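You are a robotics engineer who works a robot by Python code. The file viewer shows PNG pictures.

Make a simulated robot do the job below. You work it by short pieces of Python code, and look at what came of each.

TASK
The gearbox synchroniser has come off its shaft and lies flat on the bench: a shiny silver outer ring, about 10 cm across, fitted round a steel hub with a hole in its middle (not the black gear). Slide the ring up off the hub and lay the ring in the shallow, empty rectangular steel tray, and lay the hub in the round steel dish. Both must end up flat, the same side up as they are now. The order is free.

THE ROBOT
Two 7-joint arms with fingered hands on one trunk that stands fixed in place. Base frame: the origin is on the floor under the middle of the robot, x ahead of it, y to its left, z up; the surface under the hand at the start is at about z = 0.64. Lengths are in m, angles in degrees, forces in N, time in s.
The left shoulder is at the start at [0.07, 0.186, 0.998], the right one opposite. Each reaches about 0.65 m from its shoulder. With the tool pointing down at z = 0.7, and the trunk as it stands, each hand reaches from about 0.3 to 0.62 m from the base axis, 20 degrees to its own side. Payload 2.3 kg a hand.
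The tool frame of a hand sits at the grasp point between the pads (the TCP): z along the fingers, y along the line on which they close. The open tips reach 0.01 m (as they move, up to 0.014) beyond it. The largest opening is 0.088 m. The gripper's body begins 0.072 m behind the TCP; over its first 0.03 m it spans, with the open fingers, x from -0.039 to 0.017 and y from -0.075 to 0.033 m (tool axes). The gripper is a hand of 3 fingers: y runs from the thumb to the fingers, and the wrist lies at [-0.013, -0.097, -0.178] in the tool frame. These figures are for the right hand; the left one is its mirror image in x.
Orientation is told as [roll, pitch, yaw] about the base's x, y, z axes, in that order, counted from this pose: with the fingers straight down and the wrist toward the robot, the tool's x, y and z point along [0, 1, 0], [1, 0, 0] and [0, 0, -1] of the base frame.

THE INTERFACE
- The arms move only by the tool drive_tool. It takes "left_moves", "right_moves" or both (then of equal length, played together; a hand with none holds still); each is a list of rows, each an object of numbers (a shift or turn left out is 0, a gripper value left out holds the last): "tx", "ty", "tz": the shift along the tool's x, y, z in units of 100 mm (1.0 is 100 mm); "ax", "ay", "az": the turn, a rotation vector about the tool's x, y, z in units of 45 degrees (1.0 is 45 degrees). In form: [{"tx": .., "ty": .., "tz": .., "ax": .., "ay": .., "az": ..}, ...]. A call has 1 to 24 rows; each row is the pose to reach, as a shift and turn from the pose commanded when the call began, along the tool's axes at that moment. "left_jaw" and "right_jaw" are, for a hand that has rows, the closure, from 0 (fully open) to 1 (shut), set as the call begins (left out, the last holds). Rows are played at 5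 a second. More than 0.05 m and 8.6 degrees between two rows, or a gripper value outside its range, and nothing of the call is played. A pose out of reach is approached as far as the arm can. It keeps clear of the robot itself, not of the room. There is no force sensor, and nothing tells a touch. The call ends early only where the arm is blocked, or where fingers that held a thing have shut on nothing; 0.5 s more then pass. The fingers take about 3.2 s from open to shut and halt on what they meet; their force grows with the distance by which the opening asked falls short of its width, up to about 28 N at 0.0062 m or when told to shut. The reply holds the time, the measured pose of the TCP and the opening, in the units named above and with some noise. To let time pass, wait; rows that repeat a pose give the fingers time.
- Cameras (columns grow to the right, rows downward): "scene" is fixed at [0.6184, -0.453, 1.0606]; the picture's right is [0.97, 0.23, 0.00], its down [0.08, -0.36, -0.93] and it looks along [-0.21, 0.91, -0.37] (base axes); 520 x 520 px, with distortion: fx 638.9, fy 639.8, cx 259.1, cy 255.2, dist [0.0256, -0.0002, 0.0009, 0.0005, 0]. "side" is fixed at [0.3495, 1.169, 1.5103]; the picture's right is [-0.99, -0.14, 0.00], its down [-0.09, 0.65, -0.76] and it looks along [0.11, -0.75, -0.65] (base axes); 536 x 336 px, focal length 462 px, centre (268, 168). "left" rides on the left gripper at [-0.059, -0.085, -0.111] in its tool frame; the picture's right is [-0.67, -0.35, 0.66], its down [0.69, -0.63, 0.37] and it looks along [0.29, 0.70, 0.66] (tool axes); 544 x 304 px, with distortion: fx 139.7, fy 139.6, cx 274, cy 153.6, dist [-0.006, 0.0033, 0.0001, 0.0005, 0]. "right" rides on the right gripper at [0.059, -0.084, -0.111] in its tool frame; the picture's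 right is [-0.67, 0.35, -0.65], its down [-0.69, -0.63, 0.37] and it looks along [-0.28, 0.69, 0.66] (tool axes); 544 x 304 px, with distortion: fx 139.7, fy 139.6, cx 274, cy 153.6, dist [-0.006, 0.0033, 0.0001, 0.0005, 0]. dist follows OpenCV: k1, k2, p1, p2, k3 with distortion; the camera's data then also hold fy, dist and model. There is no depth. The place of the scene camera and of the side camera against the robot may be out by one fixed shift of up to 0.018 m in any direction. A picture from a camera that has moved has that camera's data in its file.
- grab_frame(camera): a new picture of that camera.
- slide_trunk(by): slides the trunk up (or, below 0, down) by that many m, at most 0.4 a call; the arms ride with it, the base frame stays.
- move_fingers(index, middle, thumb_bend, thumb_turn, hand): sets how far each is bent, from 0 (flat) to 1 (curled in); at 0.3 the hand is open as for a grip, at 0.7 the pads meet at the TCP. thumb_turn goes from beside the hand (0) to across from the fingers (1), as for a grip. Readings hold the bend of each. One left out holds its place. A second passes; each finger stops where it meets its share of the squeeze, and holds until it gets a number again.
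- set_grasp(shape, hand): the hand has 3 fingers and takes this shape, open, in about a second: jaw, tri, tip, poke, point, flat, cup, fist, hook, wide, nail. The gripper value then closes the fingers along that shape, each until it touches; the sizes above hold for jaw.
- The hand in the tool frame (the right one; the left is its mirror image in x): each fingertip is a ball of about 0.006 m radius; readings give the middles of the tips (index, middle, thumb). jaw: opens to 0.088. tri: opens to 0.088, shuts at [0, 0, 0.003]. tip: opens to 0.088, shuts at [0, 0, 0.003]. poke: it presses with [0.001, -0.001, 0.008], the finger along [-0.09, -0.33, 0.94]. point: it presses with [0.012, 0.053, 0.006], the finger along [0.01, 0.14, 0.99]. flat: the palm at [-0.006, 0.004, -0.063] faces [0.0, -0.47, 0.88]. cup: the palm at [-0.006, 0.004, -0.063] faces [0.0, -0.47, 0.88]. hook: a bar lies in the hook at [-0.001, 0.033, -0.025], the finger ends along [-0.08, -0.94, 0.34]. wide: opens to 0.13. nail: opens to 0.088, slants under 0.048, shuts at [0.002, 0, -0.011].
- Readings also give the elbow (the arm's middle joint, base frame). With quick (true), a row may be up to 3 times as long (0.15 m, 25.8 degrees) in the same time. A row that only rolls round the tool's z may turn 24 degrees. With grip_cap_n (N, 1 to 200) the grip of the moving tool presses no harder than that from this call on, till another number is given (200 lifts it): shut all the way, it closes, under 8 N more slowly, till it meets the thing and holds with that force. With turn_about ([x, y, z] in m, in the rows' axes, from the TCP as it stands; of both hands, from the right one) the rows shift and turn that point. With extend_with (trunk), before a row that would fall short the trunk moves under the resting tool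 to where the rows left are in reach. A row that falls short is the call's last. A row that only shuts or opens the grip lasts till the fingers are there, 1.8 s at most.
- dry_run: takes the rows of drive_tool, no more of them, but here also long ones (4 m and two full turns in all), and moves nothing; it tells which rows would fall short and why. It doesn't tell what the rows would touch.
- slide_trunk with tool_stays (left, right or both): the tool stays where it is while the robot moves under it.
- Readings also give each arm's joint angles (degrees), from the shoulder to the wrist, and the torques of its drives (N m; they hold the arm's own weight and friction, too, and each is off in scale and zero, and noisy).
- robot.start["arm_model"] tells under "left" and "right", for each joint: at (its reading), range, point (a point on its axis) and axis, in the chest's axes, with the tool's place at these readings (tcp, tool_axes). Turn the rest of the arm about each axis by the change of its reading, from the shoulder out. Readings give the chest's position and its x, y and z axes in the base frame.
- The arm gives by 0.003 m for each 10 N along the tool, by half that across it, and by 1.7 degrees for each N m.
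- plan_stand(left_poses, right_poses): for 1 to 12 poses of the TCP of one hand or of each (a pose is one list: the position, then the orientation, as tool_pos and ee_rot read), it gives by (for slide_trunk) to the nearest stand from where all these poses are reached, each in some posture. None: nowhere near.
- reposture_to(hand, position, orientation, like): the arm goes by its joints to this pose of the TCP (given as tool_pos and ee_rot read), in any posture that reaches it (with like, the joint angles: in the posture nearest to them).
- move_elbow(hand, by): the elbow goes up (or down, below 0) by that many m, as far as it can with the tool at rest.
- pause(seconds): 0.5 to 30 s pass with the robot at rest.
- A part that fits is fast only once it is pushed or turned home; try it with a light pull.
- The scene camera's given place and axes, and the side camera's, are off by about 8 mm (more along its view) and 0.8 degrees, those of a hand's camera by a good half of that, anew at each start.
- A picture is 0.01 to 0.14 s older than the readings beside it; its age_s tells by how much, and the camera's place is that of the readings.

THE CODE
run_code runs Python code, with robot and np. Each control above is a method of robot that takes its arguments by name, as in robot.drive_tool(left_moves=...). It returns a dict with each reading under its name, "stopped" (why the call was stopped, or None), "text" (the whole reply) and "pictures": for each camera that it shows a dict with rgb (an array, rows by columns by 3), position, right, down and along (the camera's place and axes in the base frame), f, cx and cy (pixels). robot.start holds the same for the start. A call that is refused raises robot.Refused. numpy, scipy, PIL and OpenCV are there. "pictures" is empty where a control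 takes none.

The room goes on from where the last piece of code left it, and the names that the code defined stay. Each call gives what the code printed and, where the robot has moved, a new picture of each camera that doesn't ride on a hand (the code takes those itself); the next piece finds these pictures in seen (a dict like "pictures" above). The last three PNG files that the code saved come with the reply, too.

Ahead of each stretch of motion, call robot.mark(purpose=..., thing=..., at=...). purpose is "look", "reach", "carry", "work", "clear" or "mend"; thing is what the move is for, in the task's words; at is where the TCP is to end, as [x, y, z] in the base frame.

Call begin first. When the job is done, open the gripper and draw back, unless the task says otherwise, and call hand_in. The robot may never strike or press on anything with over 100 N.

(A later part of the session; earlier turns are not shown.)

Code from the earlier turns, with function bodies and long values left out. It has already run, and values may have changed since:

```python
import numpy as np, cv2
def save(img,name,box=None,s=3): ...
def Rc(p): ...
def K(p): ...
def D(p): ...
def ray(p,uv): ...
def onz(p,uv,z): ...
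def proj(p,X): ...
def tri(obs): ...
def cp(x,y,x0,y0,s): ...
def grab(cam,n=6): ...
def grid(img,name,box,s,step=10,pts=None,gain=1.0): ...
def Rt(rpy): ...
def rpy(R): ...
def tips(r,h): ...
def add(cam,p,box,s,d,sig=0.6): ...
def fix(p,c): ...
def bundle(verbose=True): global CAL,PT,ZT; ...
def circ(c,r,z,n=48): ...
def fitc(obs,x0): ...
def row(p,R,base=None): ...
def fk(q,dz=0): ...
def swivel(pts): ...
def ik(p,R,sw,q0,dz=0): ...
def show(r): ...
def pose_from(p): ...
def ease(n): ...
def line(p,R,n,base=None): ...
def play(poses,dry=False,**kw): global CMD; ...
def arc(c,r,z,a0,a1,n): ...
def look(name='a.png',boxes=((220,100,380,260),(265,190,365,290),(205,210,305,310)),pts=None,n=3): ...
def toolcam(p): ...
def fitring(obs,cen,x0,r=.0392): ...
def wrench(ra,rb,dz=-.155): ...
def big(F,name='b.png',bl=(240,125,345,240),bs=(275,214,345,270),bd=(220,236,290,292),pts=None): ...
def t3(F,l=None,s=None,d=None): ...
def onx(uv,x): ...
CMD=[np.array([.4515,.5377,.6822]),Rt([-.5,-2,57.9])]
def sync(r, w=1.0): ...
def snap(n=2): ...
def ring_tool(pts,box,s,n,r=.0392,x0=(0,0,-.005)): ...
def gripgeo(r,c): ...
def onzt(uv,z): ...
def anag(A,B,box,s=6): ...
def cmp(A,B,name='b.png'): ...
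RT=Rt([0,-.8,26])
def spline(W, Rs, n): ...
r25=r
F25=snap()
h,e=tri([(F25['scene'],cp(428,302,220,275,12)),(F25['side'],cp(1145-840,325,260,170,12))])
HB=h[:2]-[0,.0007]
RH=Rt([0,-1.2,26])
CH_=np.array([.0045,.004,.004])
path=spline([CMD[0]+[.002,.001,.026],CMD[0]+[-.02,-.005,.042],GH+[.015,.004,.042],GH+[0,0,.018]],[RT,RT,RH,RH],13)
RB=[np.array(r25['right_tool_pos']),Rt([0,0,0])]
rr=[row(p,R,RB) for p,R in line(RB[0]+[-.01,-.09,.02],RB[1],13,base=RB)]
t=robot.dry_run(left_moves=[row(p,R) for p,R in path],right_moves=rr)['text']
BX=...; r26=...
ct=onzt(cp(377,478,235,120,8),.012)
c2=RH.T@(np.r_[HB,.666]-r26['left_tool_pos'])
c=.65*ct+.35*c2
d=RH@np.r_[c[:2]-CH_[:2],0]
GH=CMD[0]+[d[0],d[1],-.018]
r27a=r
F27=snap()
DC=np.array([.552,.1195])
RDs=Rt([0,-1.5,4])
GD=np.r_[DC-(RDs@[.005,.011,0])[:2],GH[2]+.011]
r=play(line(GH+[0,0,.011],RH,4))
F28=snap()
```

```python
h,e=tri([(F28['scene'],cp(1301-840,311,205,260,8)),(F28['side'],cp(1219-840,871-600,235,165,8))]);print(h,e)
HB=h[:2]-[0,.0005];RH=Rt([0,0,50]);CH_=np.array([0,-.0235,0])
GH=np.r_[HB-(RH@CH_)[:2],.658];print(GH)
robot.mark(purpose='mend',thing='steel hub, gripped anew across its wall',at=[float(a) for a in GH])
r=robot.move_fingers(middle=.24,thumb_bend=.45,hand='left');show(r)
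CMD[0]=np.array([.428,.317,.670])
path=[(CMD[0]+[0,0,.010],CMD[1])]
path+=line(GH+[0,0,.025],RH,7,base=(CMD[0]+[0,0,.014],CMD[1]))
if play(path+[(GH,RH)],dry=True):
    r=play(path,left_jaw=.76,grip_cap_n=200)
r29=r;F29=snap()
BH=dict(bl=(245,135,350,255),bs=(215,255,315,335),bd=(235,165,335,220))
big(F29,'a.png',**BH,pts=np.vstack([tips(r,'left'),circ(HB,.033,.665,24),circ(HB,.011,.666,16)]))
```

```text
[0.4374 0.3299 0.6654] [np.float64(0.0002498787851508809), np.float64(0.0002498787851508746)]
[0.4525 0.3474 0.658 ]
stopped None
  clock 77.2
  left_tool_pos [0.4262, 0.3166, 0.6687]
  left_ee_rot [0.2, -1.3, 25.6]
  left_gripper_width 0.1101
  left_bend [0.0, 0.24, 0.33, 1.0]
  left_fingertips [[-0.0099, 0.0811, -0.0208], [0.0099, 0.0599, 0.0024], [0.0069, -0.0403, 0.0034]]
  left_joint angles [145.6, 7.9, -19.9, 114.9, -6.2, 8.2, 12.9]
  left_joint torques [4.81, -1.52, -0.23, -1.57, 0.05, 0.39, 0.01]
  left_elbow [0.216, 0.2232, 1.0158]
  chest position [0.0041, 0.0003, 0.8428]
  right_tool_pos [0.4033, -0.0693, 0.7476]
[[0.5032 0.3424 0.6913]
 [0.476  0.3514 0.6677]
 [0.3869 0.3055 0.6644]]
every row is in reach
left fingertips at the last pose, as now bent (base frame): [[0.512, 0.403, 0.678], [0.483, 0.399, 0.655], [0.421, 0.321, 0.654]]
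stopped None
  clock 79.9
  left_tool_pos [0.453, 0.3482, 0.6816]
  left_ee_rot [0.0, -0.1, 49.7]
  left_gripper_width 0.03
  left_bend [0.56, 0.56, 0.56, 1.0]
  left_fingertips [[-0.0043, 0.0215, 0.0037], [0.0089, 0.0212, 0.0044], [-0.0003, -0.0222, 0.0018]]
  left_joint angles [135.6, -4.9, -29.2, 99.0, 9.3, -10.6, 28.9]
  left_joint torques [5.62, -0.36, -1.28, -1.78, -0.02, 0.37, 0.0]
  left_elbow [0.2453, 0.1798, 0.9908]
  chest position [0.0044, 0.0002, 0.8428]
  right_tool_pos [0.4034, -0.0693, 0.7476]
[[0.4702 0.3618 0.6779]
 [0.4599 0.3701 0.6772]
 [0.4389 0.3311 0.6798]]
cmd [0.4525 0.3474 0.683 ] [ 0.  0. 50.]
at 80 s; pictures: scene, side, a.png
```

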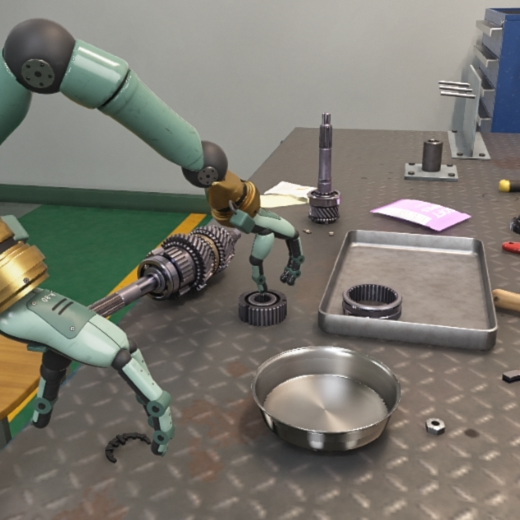

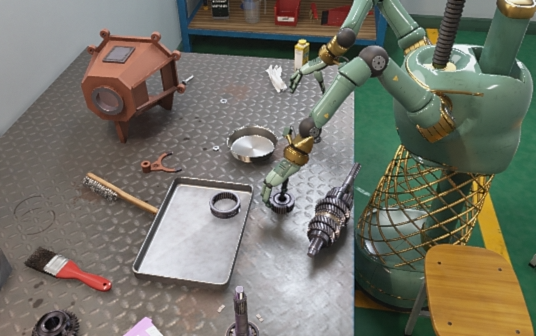

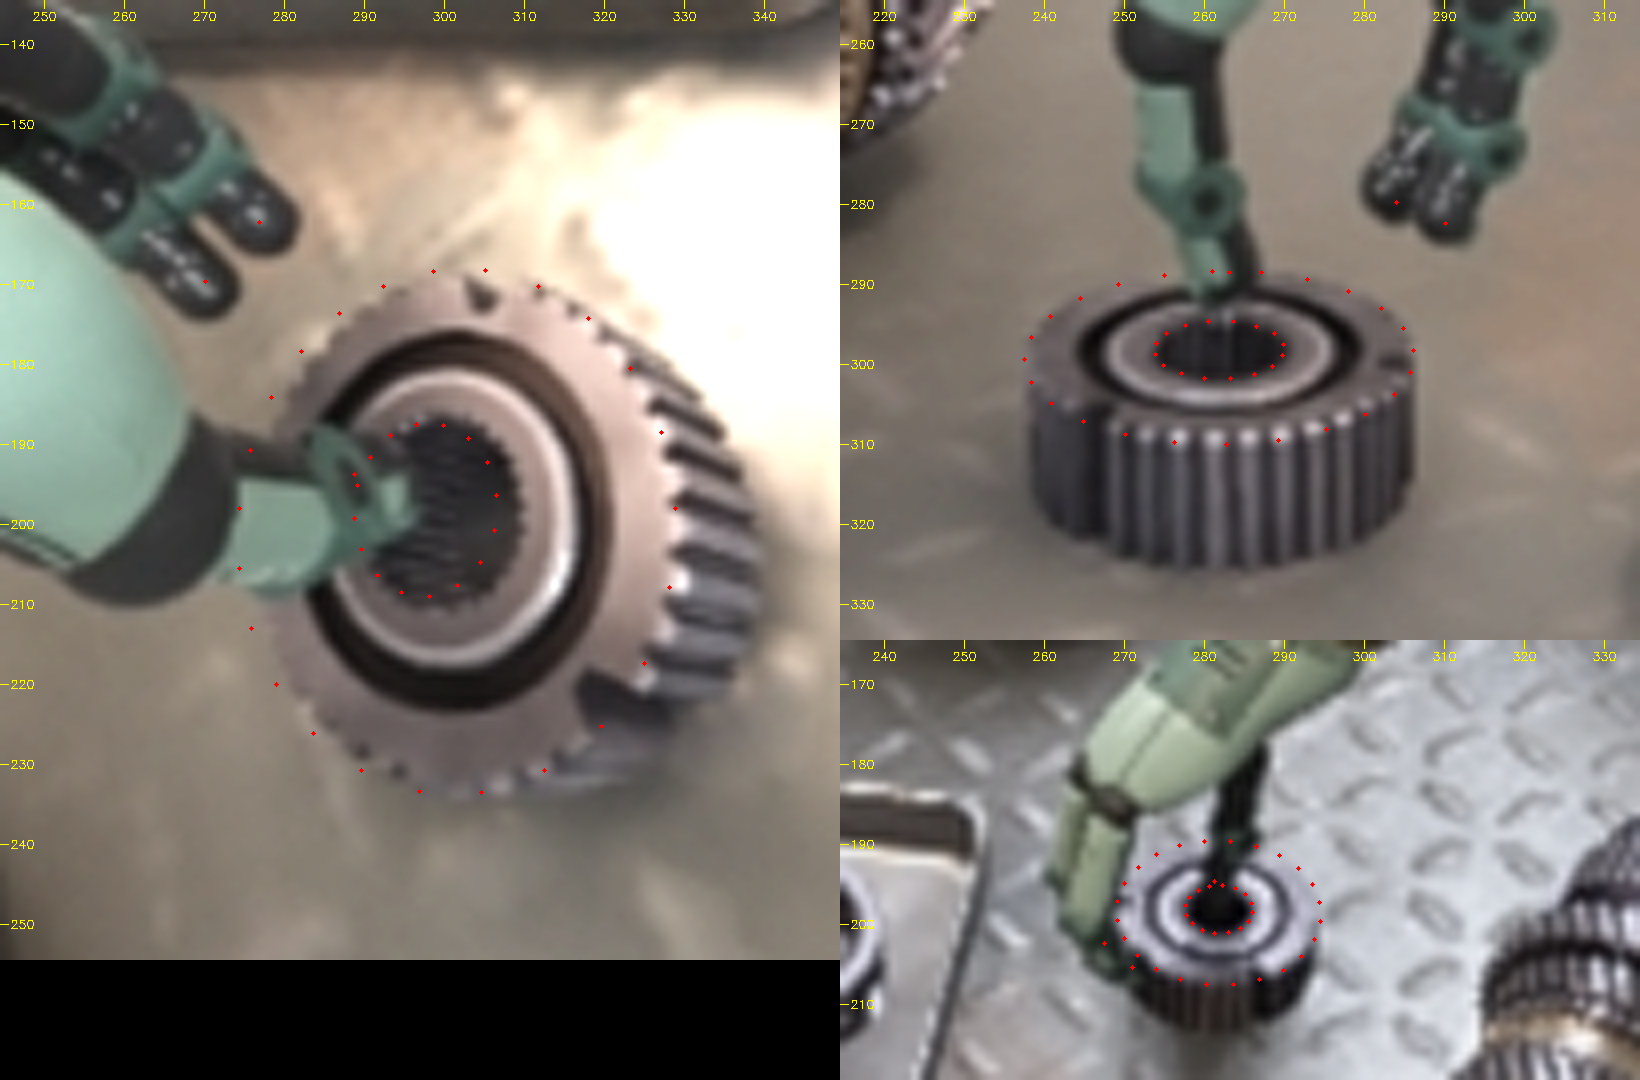

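```python
GH=CMD[0]+[.0003,0,-.0255];RH=Rt([0,-2,50])
r=play(line(GH,RH,4));r30a=r
f=wrench(r29,r);print('force',f)
if r['stopped'] is None and r['left_tool_pos'][2]<.66:
    r=play([(GH,RH)],left_jaw=1.0)
r30=r;F30=snap();print('force',wrench(r30a,r))
BH=dict(bl=(235,130,340,250),bs=(215,255,315,335),bd=(235,165,335,220))
big(F30,'a.png',**BH,pts=np.vstack([tips(r,'left'),circ(HB,.033,.665,24)]))
```

```text
stopped None
  clock 81.2
  left_tool_pos [0.452, 0.3467, 0.6568]
  left_ee_rot [0.0, -1.9, 49.8]
  left_gripper_width 0.0302
  left_bend [0.56, 0.56, 0.56, 1.0]
  left_fingertips [[-0.0043, 0.0215, 0.0037], [0.0089, 0.0212, 0.0044], [-0.0003, -0.0222, 0.0018]]
  left_joint angles [130.9, -6.0, -28.9, 100.8, 10.7, -3.7, 30.7]
  left_joint torques [5.21, -0.17, -1.3, -1.64, 0.06, 0.43, 0.02]
  left_elbow [0.2564, 0.1728, 0.9798]
  chest position [0.0044, 0.0001, 0.8428]
  right_tool_pos [0.4033, -0.0694, 0.7477]
[[0.4692 0.3604 0.6538]
 [0.459  0.3687 0.6531]
 [0.4379 0.3296 0.6543]]
cmd [0.4528 0.3474 0.6575] [ 0. -2. 50.]
force [-0.5535 -0.737   1.3612]
stopped None
  clock 82.7
  left_tool_pos [0.4539, 0.3481, 0.6568]
  left_ee_rot [0.0, -1.9, 49.8]
  left_gripper_width 0.0105
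  left_bend [0.65, 0.66, 0.61, 1.0]
  left_fingertips [[-0.0058, 0.0118, 0.0025], [0.01, 0.0097, 0.0032], [-0.0006, -0.0156, 0.0021]]
  left_joint angles [130.8, -6.0, -28.9, 100.8, 10.7, -3.6, 30.7]
  left_joint torques [5.69, -1.35, -1.48, -1.96, 0.08, 0.55, 0.05]
  left_elbow [0.2564, 0.1728, 0.9798]
  chest position [0.0045, 0.0003, 0.8428]
  right_tool_pos [0.4034, -0.0692, 0.7477]
[[0.466  0.3534 0.6547]
 [0.4526 0.362  0.6539]
 [0.4443 0.3359 0.6542]]
cmd [0.4528 0.3474 0.6575] [ 0. -2. 50.]
force [ 0.4643  1.452  -2.3807]
at 83 s; pictures: scene, side, a.png
```

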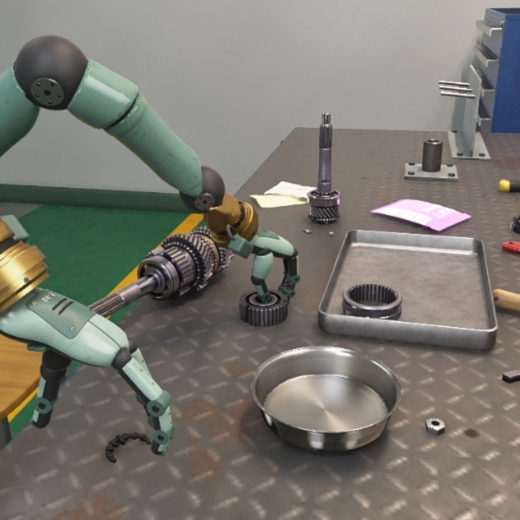

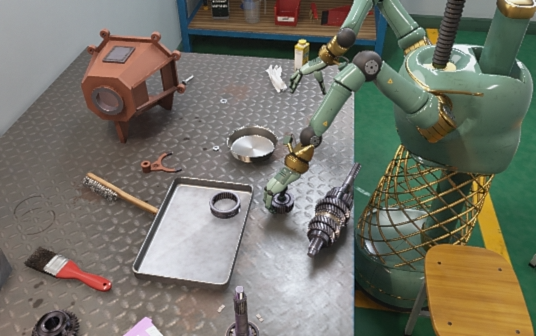

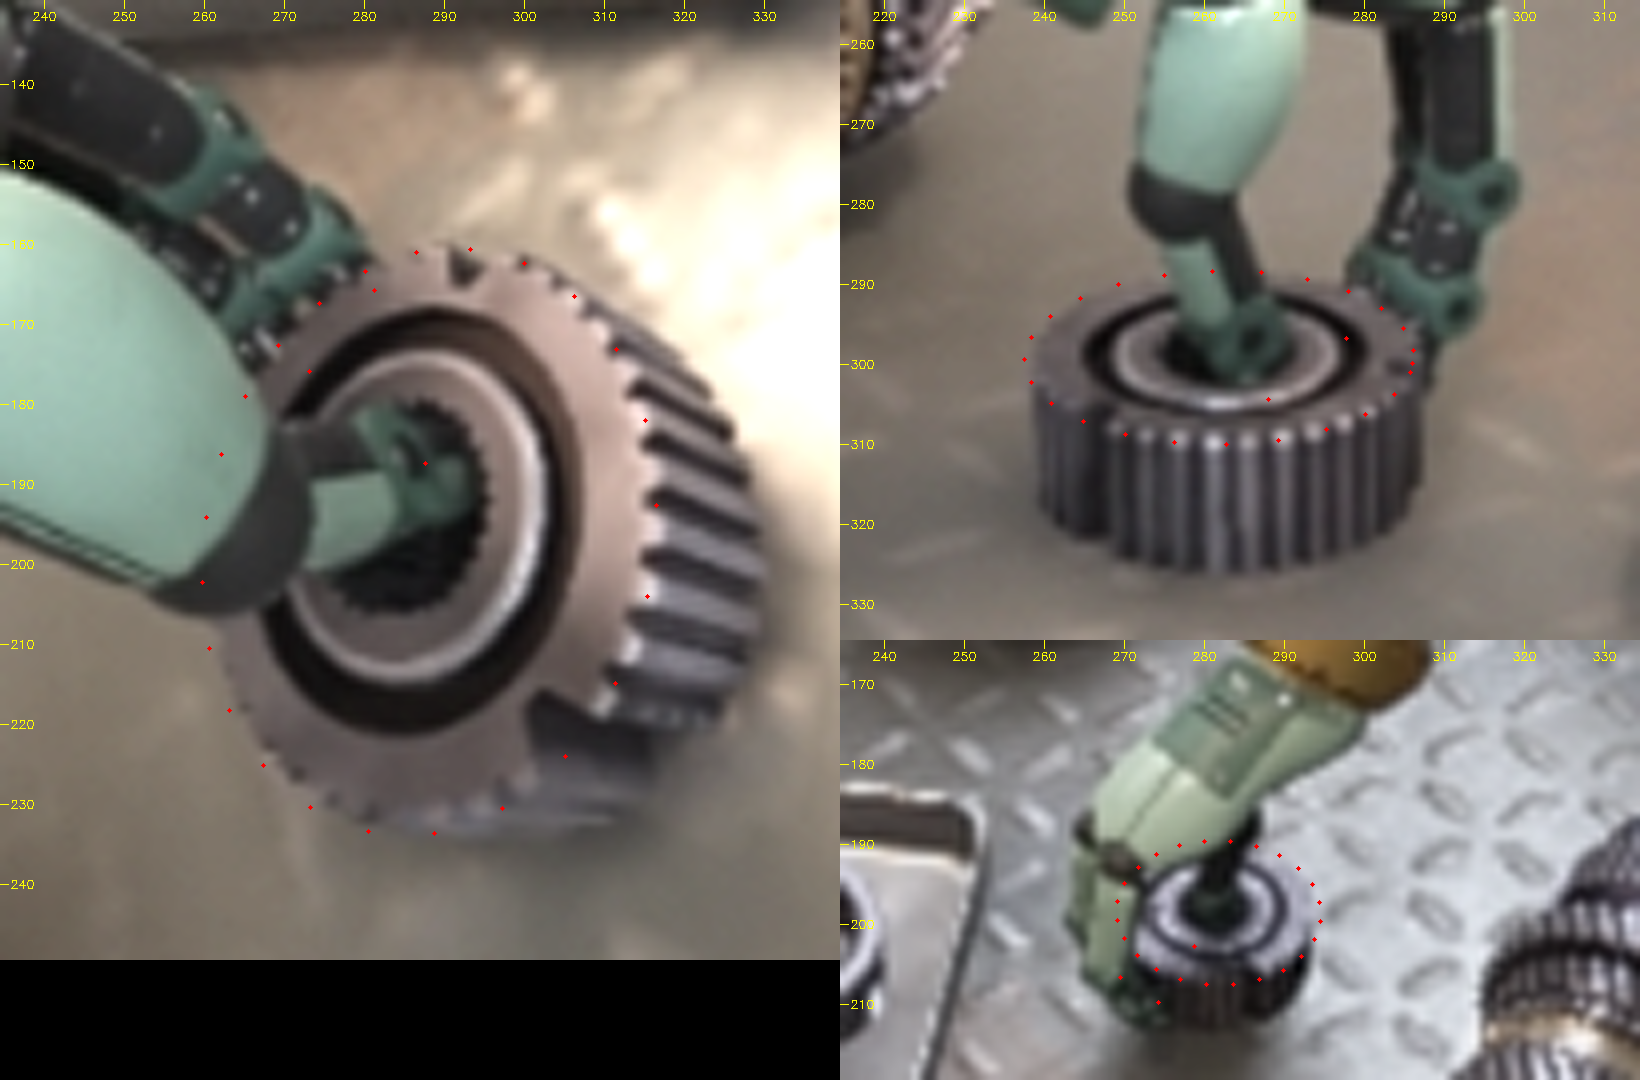

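```python
HB=np.array([.4383,.3298]);u=np.array([np.cos(np.radians(50)),np.sin(np.radians(50))])
PV=np.r_[HB-.0325*u,.641];PVT=RH.T@(PV-GH);print(PVT)
def about(pv,yaw,p0,p1,n,dz=0):
    out=[]
    for s in ease(n):
        R=Rt([0,p0+(p1-p0)*s,yaw]);out.append((pv+[0,0,dz*s]-R@PVT,R))
    return out
tilt=about(PV,50,-2,-42,10,dz=.001)
def clear(p,R):
    A=np.array([.2474,.1886,.686]);B=np.array([.3518,.5154,.685]);o={}
    for nm,c,rad in [('wrist',[.013,-.097,-.178],.036),('cuff',[.013,-.06,-.128],.045),('cam',[-.059,-.085,-.111],.028),('palm',[.005,-.035,-.09],.028)]:
        X=p+R@c;best=9
        for s in np.linspace(0,1,40):
            rr=.013 if (s<.34 or s>.9) else (.034 if s<.52 else .046)
            best=min(best,np.linalg.norm(X-(A+(B-A)*s))-rr-rad)
        dr=np.hypot(np.hypot(*(X[:2]-DC))-.075,X[2]-.681)-rad
        o[nm]=(round(best,3),round(dr,3),round(X[2]-rad-.641,3))
    return o
print(tilt[-1][0],clear(*tilt[-1]))
ud=np.array([np.cos(np.radians(5)),np.sin(np.radians(5))]);PD=np.r_[DC-.0325*ud,.652]
RD42=Rt([0,-42,5]);print(clear(PD-RD42@PVT,RD42))
GD=PD-Rt([0,-2,5])@PVT
if play(tilt+[(tilt[-1][0]+[0,0,.06],tilt[-1][1]),(PD-RD42@PVT+[0,0,.05],RD42),(PD-RD42@PVT,RD42),(GD,Rt([0,-2,5]))],dry=True):
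    robot.mark(purpose='carry',thing='steel hub, to the round steel dish',at=[float(a) for a in GD])
    r=play(tilt);r31=r;F31=snap()
    BH=dict(bl=(235,130,340,250),bs=(205,250,315,335),bd=(235,160,345,220))
    big(F31,'a.png',**BH,pts=np.vstack([tips(r,'left')]));cmp(F30,F31)
```

```text
[-0.0002 -0.0558  0.0146]
[0.4377 0.3294 0.6902] {'wrist': (np.float64(0.041), np.float64(0.162), np.float64(0.081)), 'cuff': (np.float64(0.029), np.float64(0.131), np.float64(0.059)), 'cam': (np.float64(0.103), np.float64(0.074), np.float64(0.047)), 'palm': (np.float64(0.05), np.float64(0.133), np.float64(0.065))}
{'wrist': (np.float64(0.108), np.float64(0.11), np.float64(0.091)), 'cuff': (np.float64(0.14), np.float64(0.048), np.float64(0.069)), 'cam': (np.float64(0.184), np.float64(0.06), np.float64(0.057)), 'palm': (np.float64(0.195), np.float64(0.036), np.float64(0.075))}
every row is in reach
left fingertips at the last pose, as now bent (base frame): [[0.585, 0.116, 0.664], [0.583, 0.132, 0.664], [0.559, 0.119, 0.664]]
stopped None
  clock 85.7
  left_tool_pos [0.4364, 0.3289, 0.6885]
  left_ee_rot [0.2, -42.2, 49.8]
  left_gripper_width 0.0104
  left_bend [0.66, 0.66, 0.61, 1.0]
  left_fingertips [[-0.0058, 0.0118, 0.0025], [0.0085, 0.0111, 0.0028], [0.0004, -0.0152, 0.0014]]
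  left_joint angles [127.7, -9.4, -7.1, 124.8, 52.0, 68.5, 4.6]
  left_joint torques [5.88, -0.32, -1.36, -0.9, 0.05, 0.94, 0.07]
  left_elbow [0.2628, 0.1483, 0.9652]
  chest position [0.0038, 0.001, 0.843]
  right_tool_pos [0.4035, -0.0693, 0.7476]
[[0.4476 0.3331 0.6946]
 [0.4364 0.3421 0.6939]
 [0.4294 0.3213 0.6773]]
cmd [0.4377 0.3294 0.6902] [  0. -42.  50.]
at 86 s; pictures: scene, side, a.png, b.png
```

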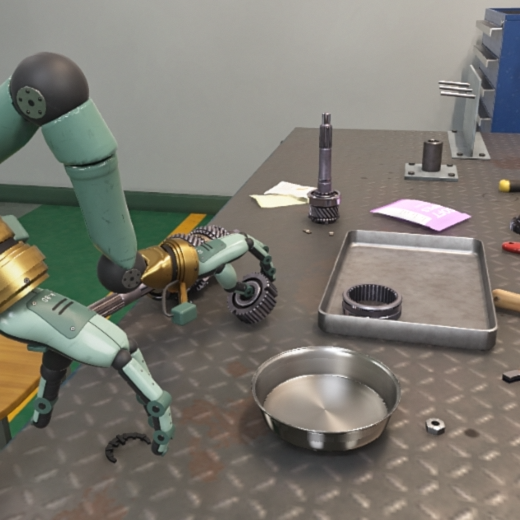

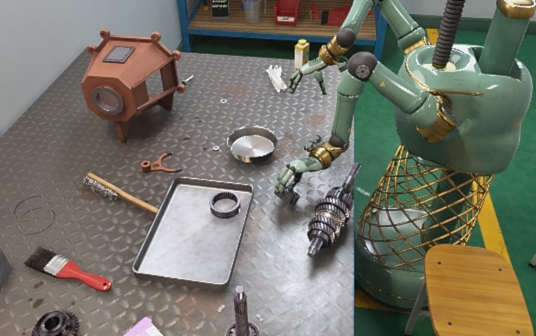

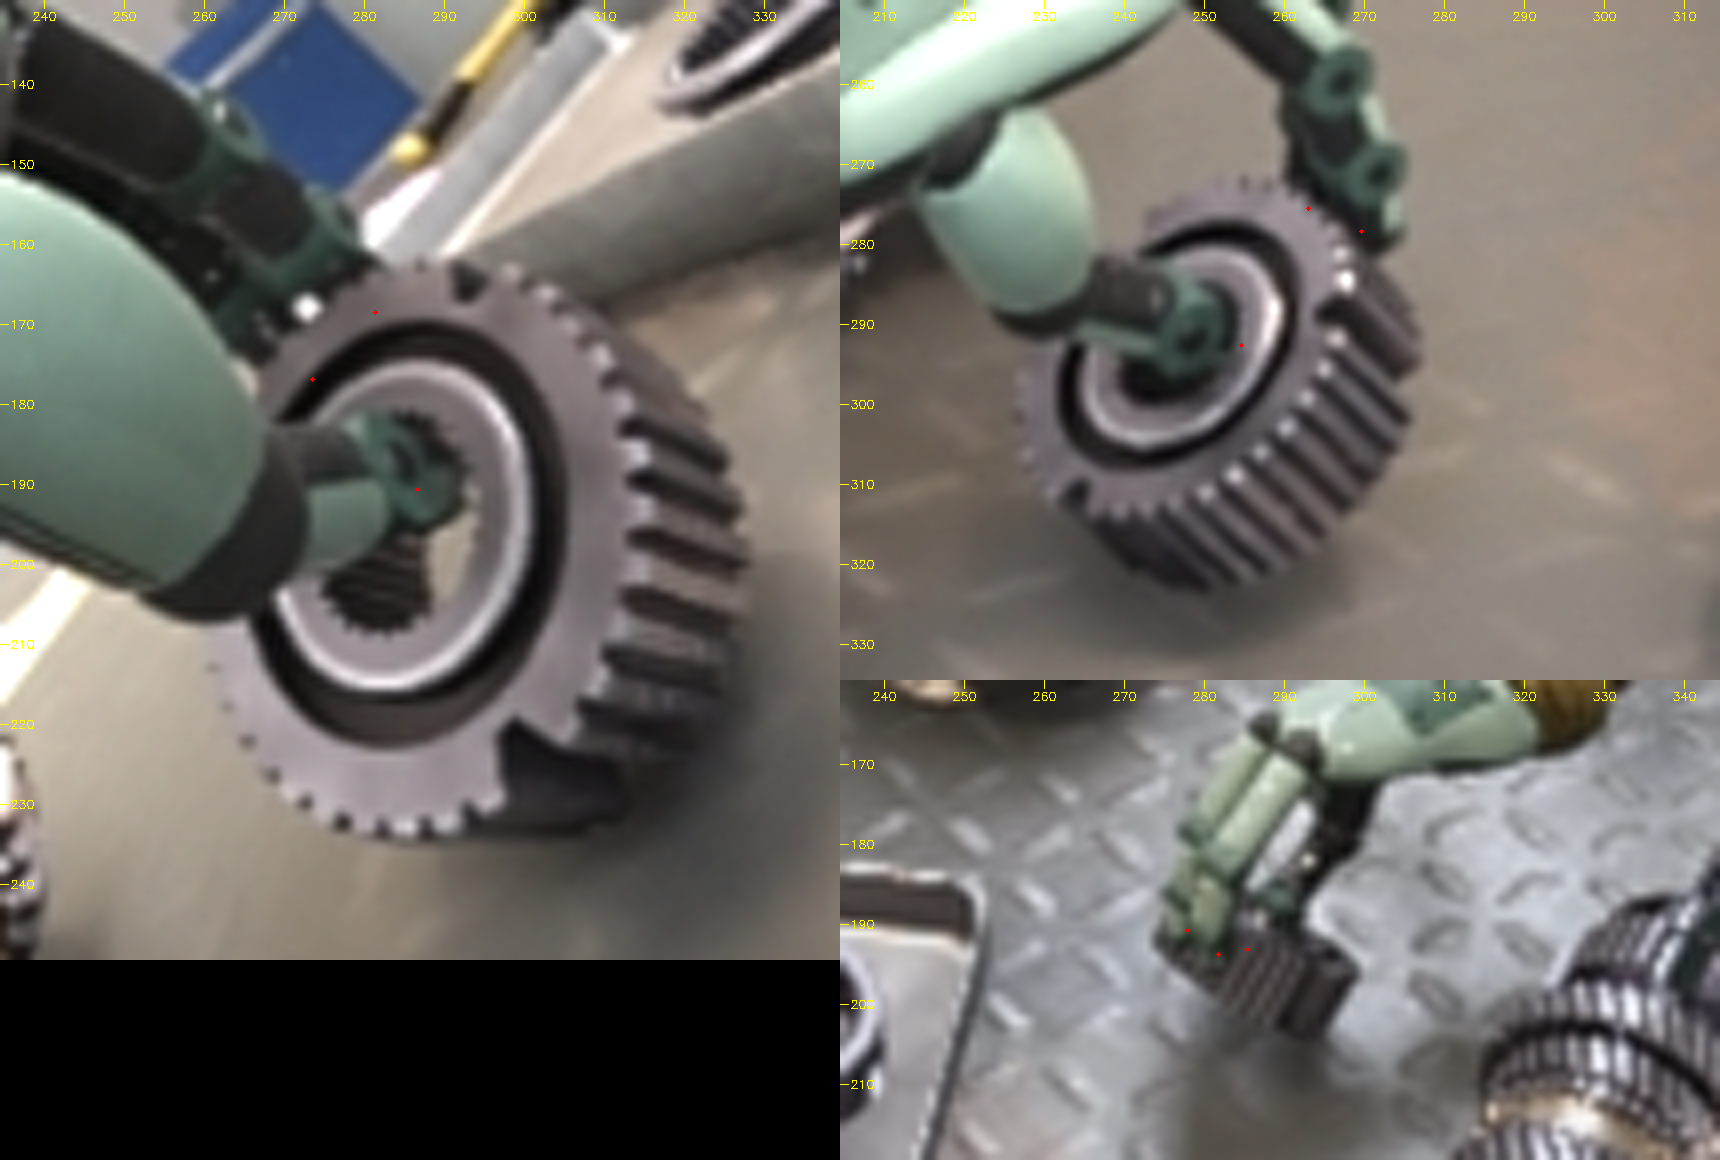

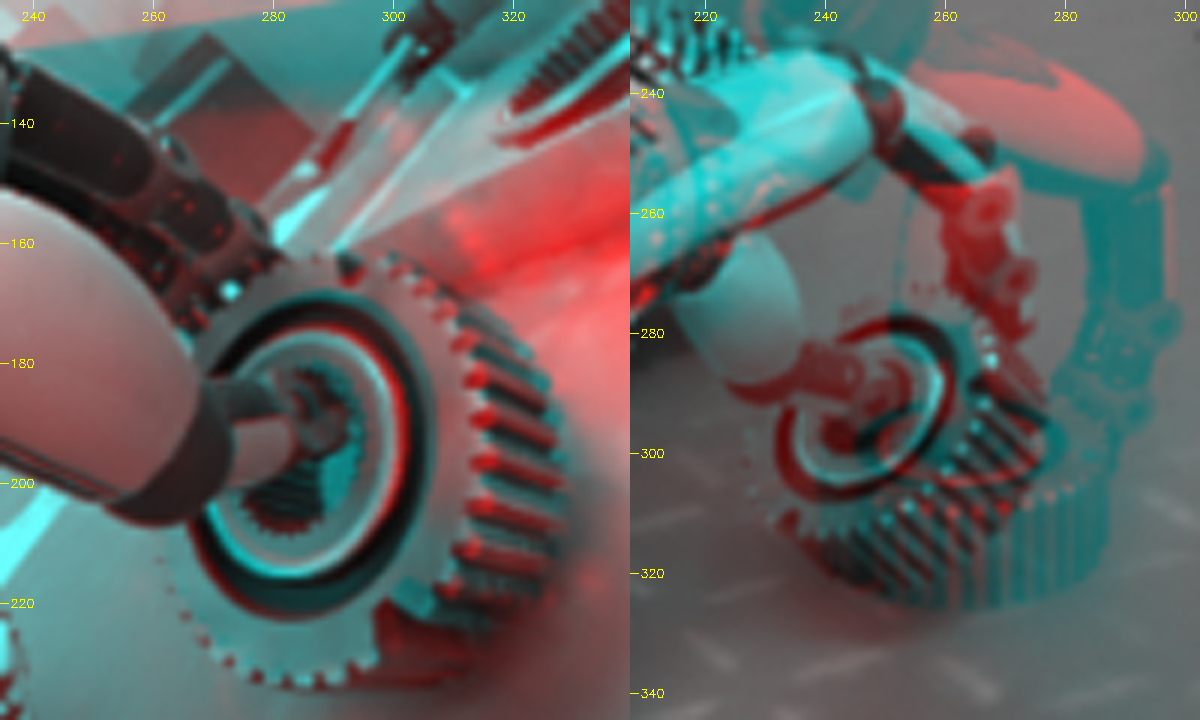

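```python
r=play(line(CMD[0]+[.003,-.004,.012],CMD[1],4));r32=r;F32=snap()
big(F32,'a.png',**BH,pts=np.vstack([tips(r,'left')]));cmp(F31,F32)
```

```text
stopped None
  clock 87.1
  left_tool_pos [0.4413, 0.3255, 0.7015]
  left_ee_rot [0.3, -42.1, 49.6]
  left_gripper_width 0.01
  left_bend [0.67, 0.67, 0.61, 1.0]
  left_fingertips [[-0.0064, 0.0101, 0.003], [0.0089, 0.0103, 0.0033], [-0.0002, -0.0158, 0.0022]]
  left_joint angles [130.9, -10.1, -6.5, 124.9, 53.3, 66.5, 2.1]
  left_joint torques [6.93, -0.68, -1.56, -1.39, 0.06, 1.4, 0.09]
  left_elbow [0.254, 0.1484, 0.9765]
  chest position [0.004, 0.0012, 0.843]
  right_tool_pos [0.4036, -0.0691, 0.7476]
[[0.4523 0.3286 0.706 ]
 [0.4409 0.3388 0.706 ]
 [0.4348 0.3176 0.6893]]
cmd [0.4407 0.3254 0.7022] [  0. -42.  50.]
at 87 s; pictures: scene, side, a.png, b.png
```

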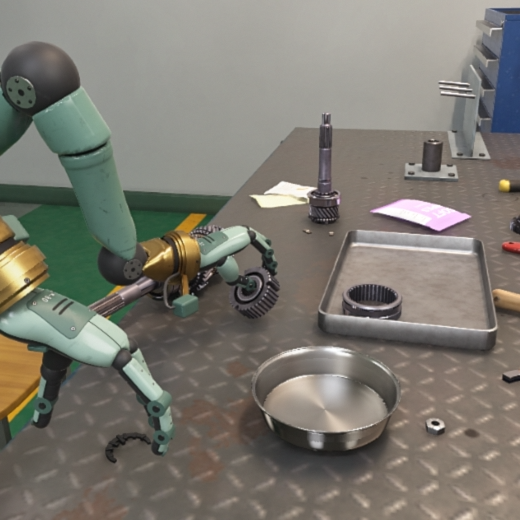

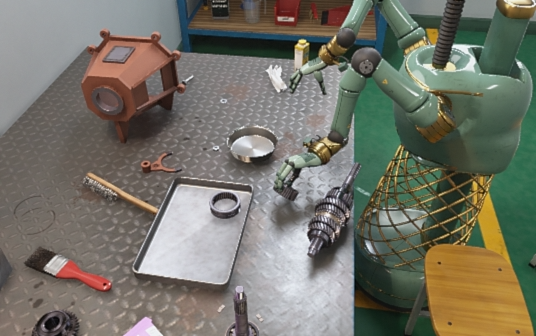

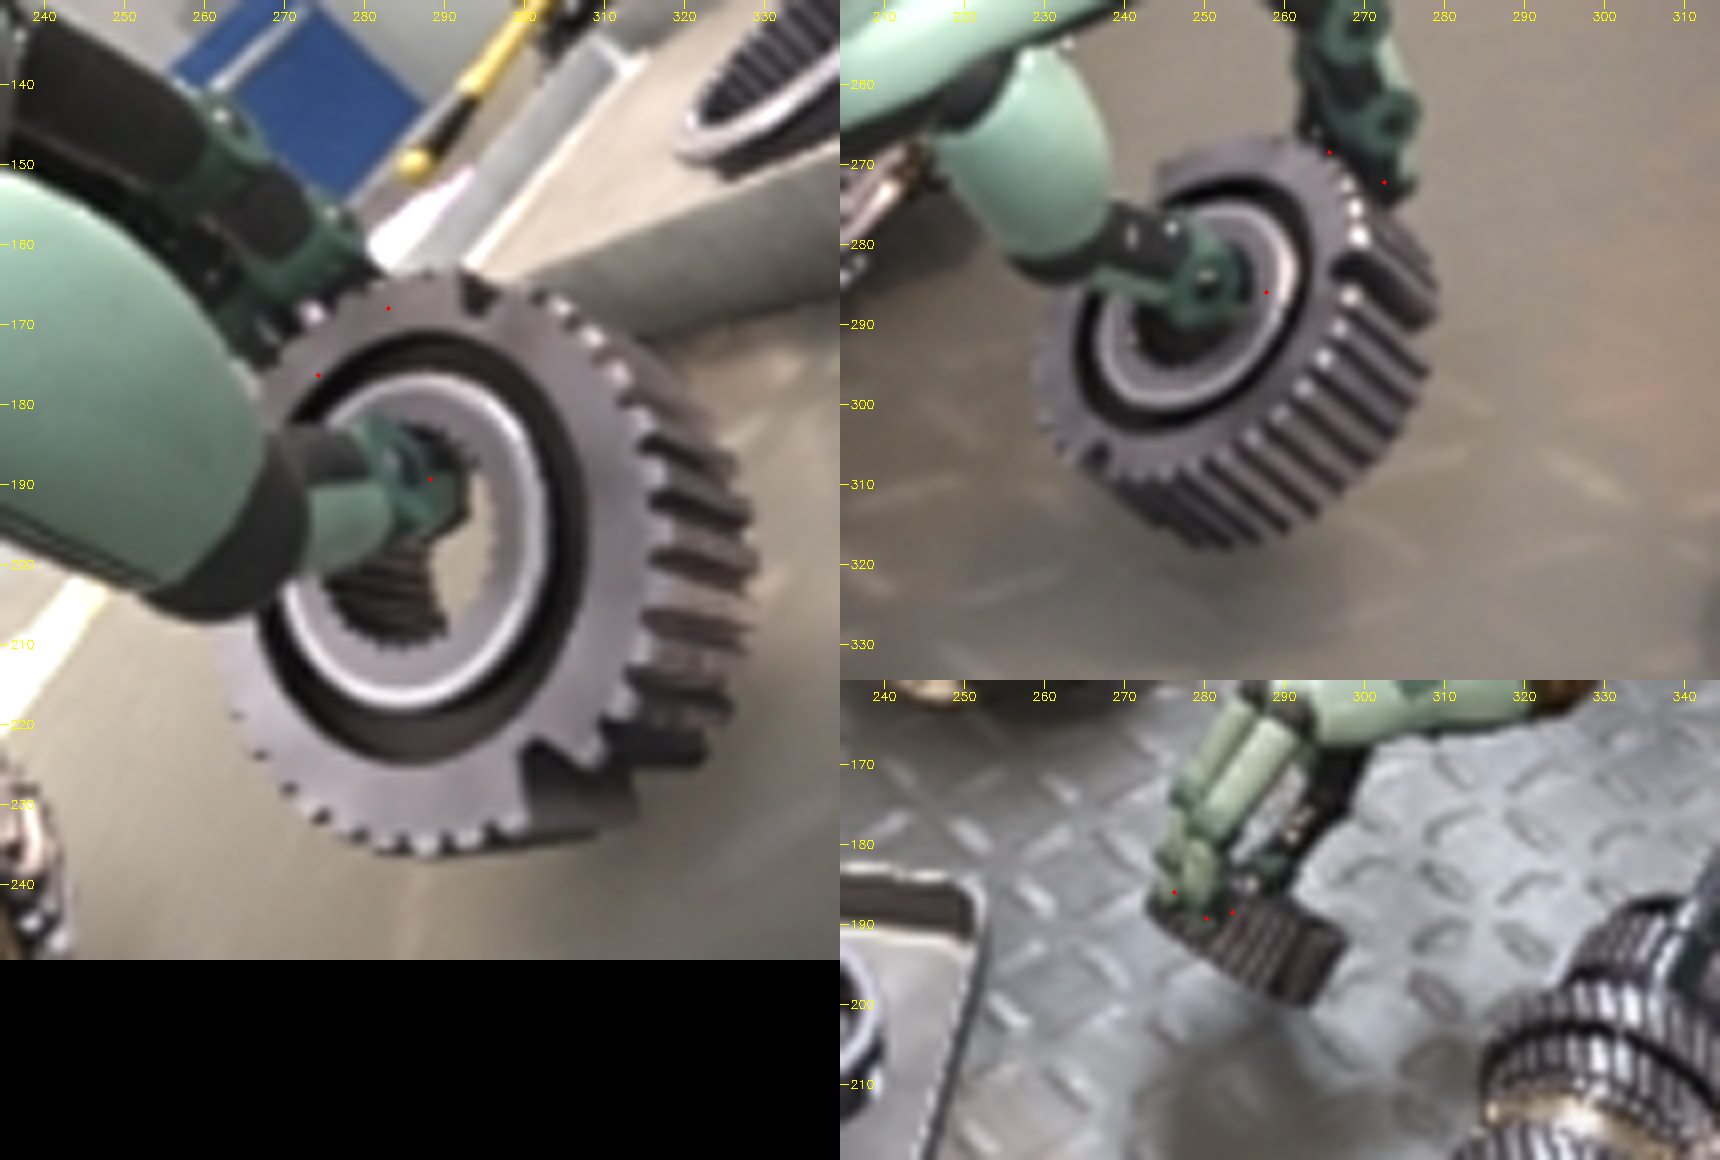

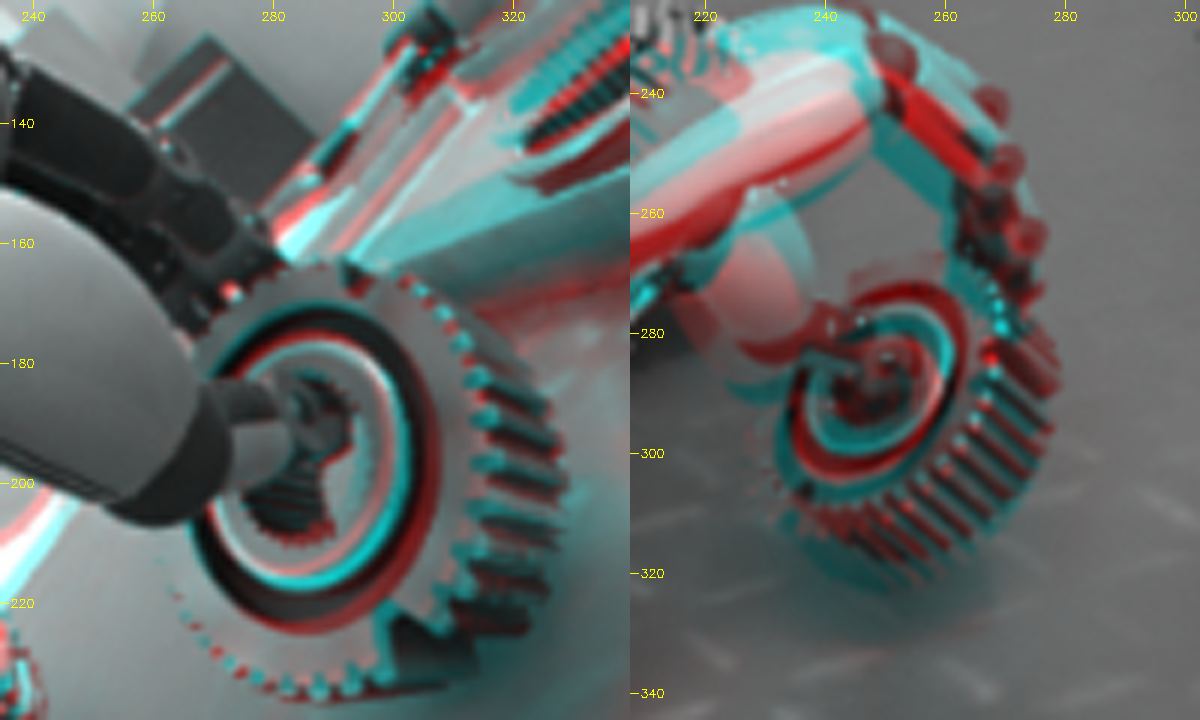

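```python
path=line([.478,.232,.715],Rt([0,-50,28]),10)
for p,R in path[::2]+[path[-1]]: print({k:tuple(map(float,v)) for k,v in clear(p,R).items()})
if min(min(v) for p,R in path for v in clear(p,R).values())>.02 and play(path,dry=True):
    r=play(path);r33=r;F33=snap()
    BH=dict(bl=(235,130,340,250),bs=(230,250,340,345),bd=(225,125,335,195))
    big(F33,'a.png',**BH,pts=np.vstack([tips(r,'left')]));cmp(F32,F33)
```

```text
{'wrist': (0.052, 0.163, 0.092), 'cuff': (0.042, 0.13, 0.071), 'cam': (0.11, 0.074, 0.058), 'palm': (0.062, 0.13, 0.077)}
{'wrist': (0.049, 0.164, 0.089), 'cuff': (0.049, 0.125, 0.07), 'cam': (0.111, 0.073, 0.057), 'palm': (0.07, 0.121, 0.077)}
{'wrist': (0.046, 0.164, 0.085), 'cuff': (0.055, 0.119, 0.068), 'cam': (0.112, 0.073, 0.056), 'palm': (0.08, 0.11, 0.077)}
{'wrist': (0.044, 0.163, 0.082), 'cuff': (0.058, 0.113, 0.067), 'cam': (0.113, 0.073, 0.054), 'palm': (0.093, 0.1, 0.077)}
{'wrist': (0.044, 0.161, 0.079), 'cuff': (0.062, 0.108, 0.066), 'cam': (0.116, 0.075, 0.053), 'palm': (0.103, 0.093, 0.077)}
{'wrist': (0.044, 0.161, 0.078), 'cuff': (0.063, 0.107, 0.065), 'cam': (0.117, 0.075, 0.052), 'palm': (0.107, 0.09, 0.077)}
every row is in reach
left fingertips at the last pose, as now bent (base frame): [[0.488, 0.23, 0.719], [0.481, 0.244, 0.719], [0.47, 0.228, 0.7]]
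stopped None
  clock 89.6
  left_tool_pos [0.4763, 0.2308, 0.7145]
  left_ee_rot [0.1, -50.1, 27.6]
  left_gripper_width 0.01
  left_bend [0.68, 0.68, 0.61, 1.0]
  left_fingertips [[-0.0052, 0.0106, 0.0021], [0.01, 0.0077, 0.0026], [-0.0007, -0.0159, 0.0025]]
  left_joint angles [128.4, -8.9, 4.4, 126.1, 37.4, 84.8, 0.6]
  left_joint torques [6.38, -0.18, -0.92, -1.32, -0.05, 1.55, 0.14]
  left_elbow [0.2603, 0.1486, 0.964]
  chest position [0.005, -0.0002, 0.8434]
  right_tool_pos [0.4047, -0.07, 0.7463]
[[0.4862 0.2301 0.7213]
 [0.4778 0.2429 0.7188]
 [0.4693 0.2263 0.7007]]
cmd [0.478 0.232 0.715] [ -0. -50.  28.]
at 90 s; pictures: scene, side, a.png, b.png
```

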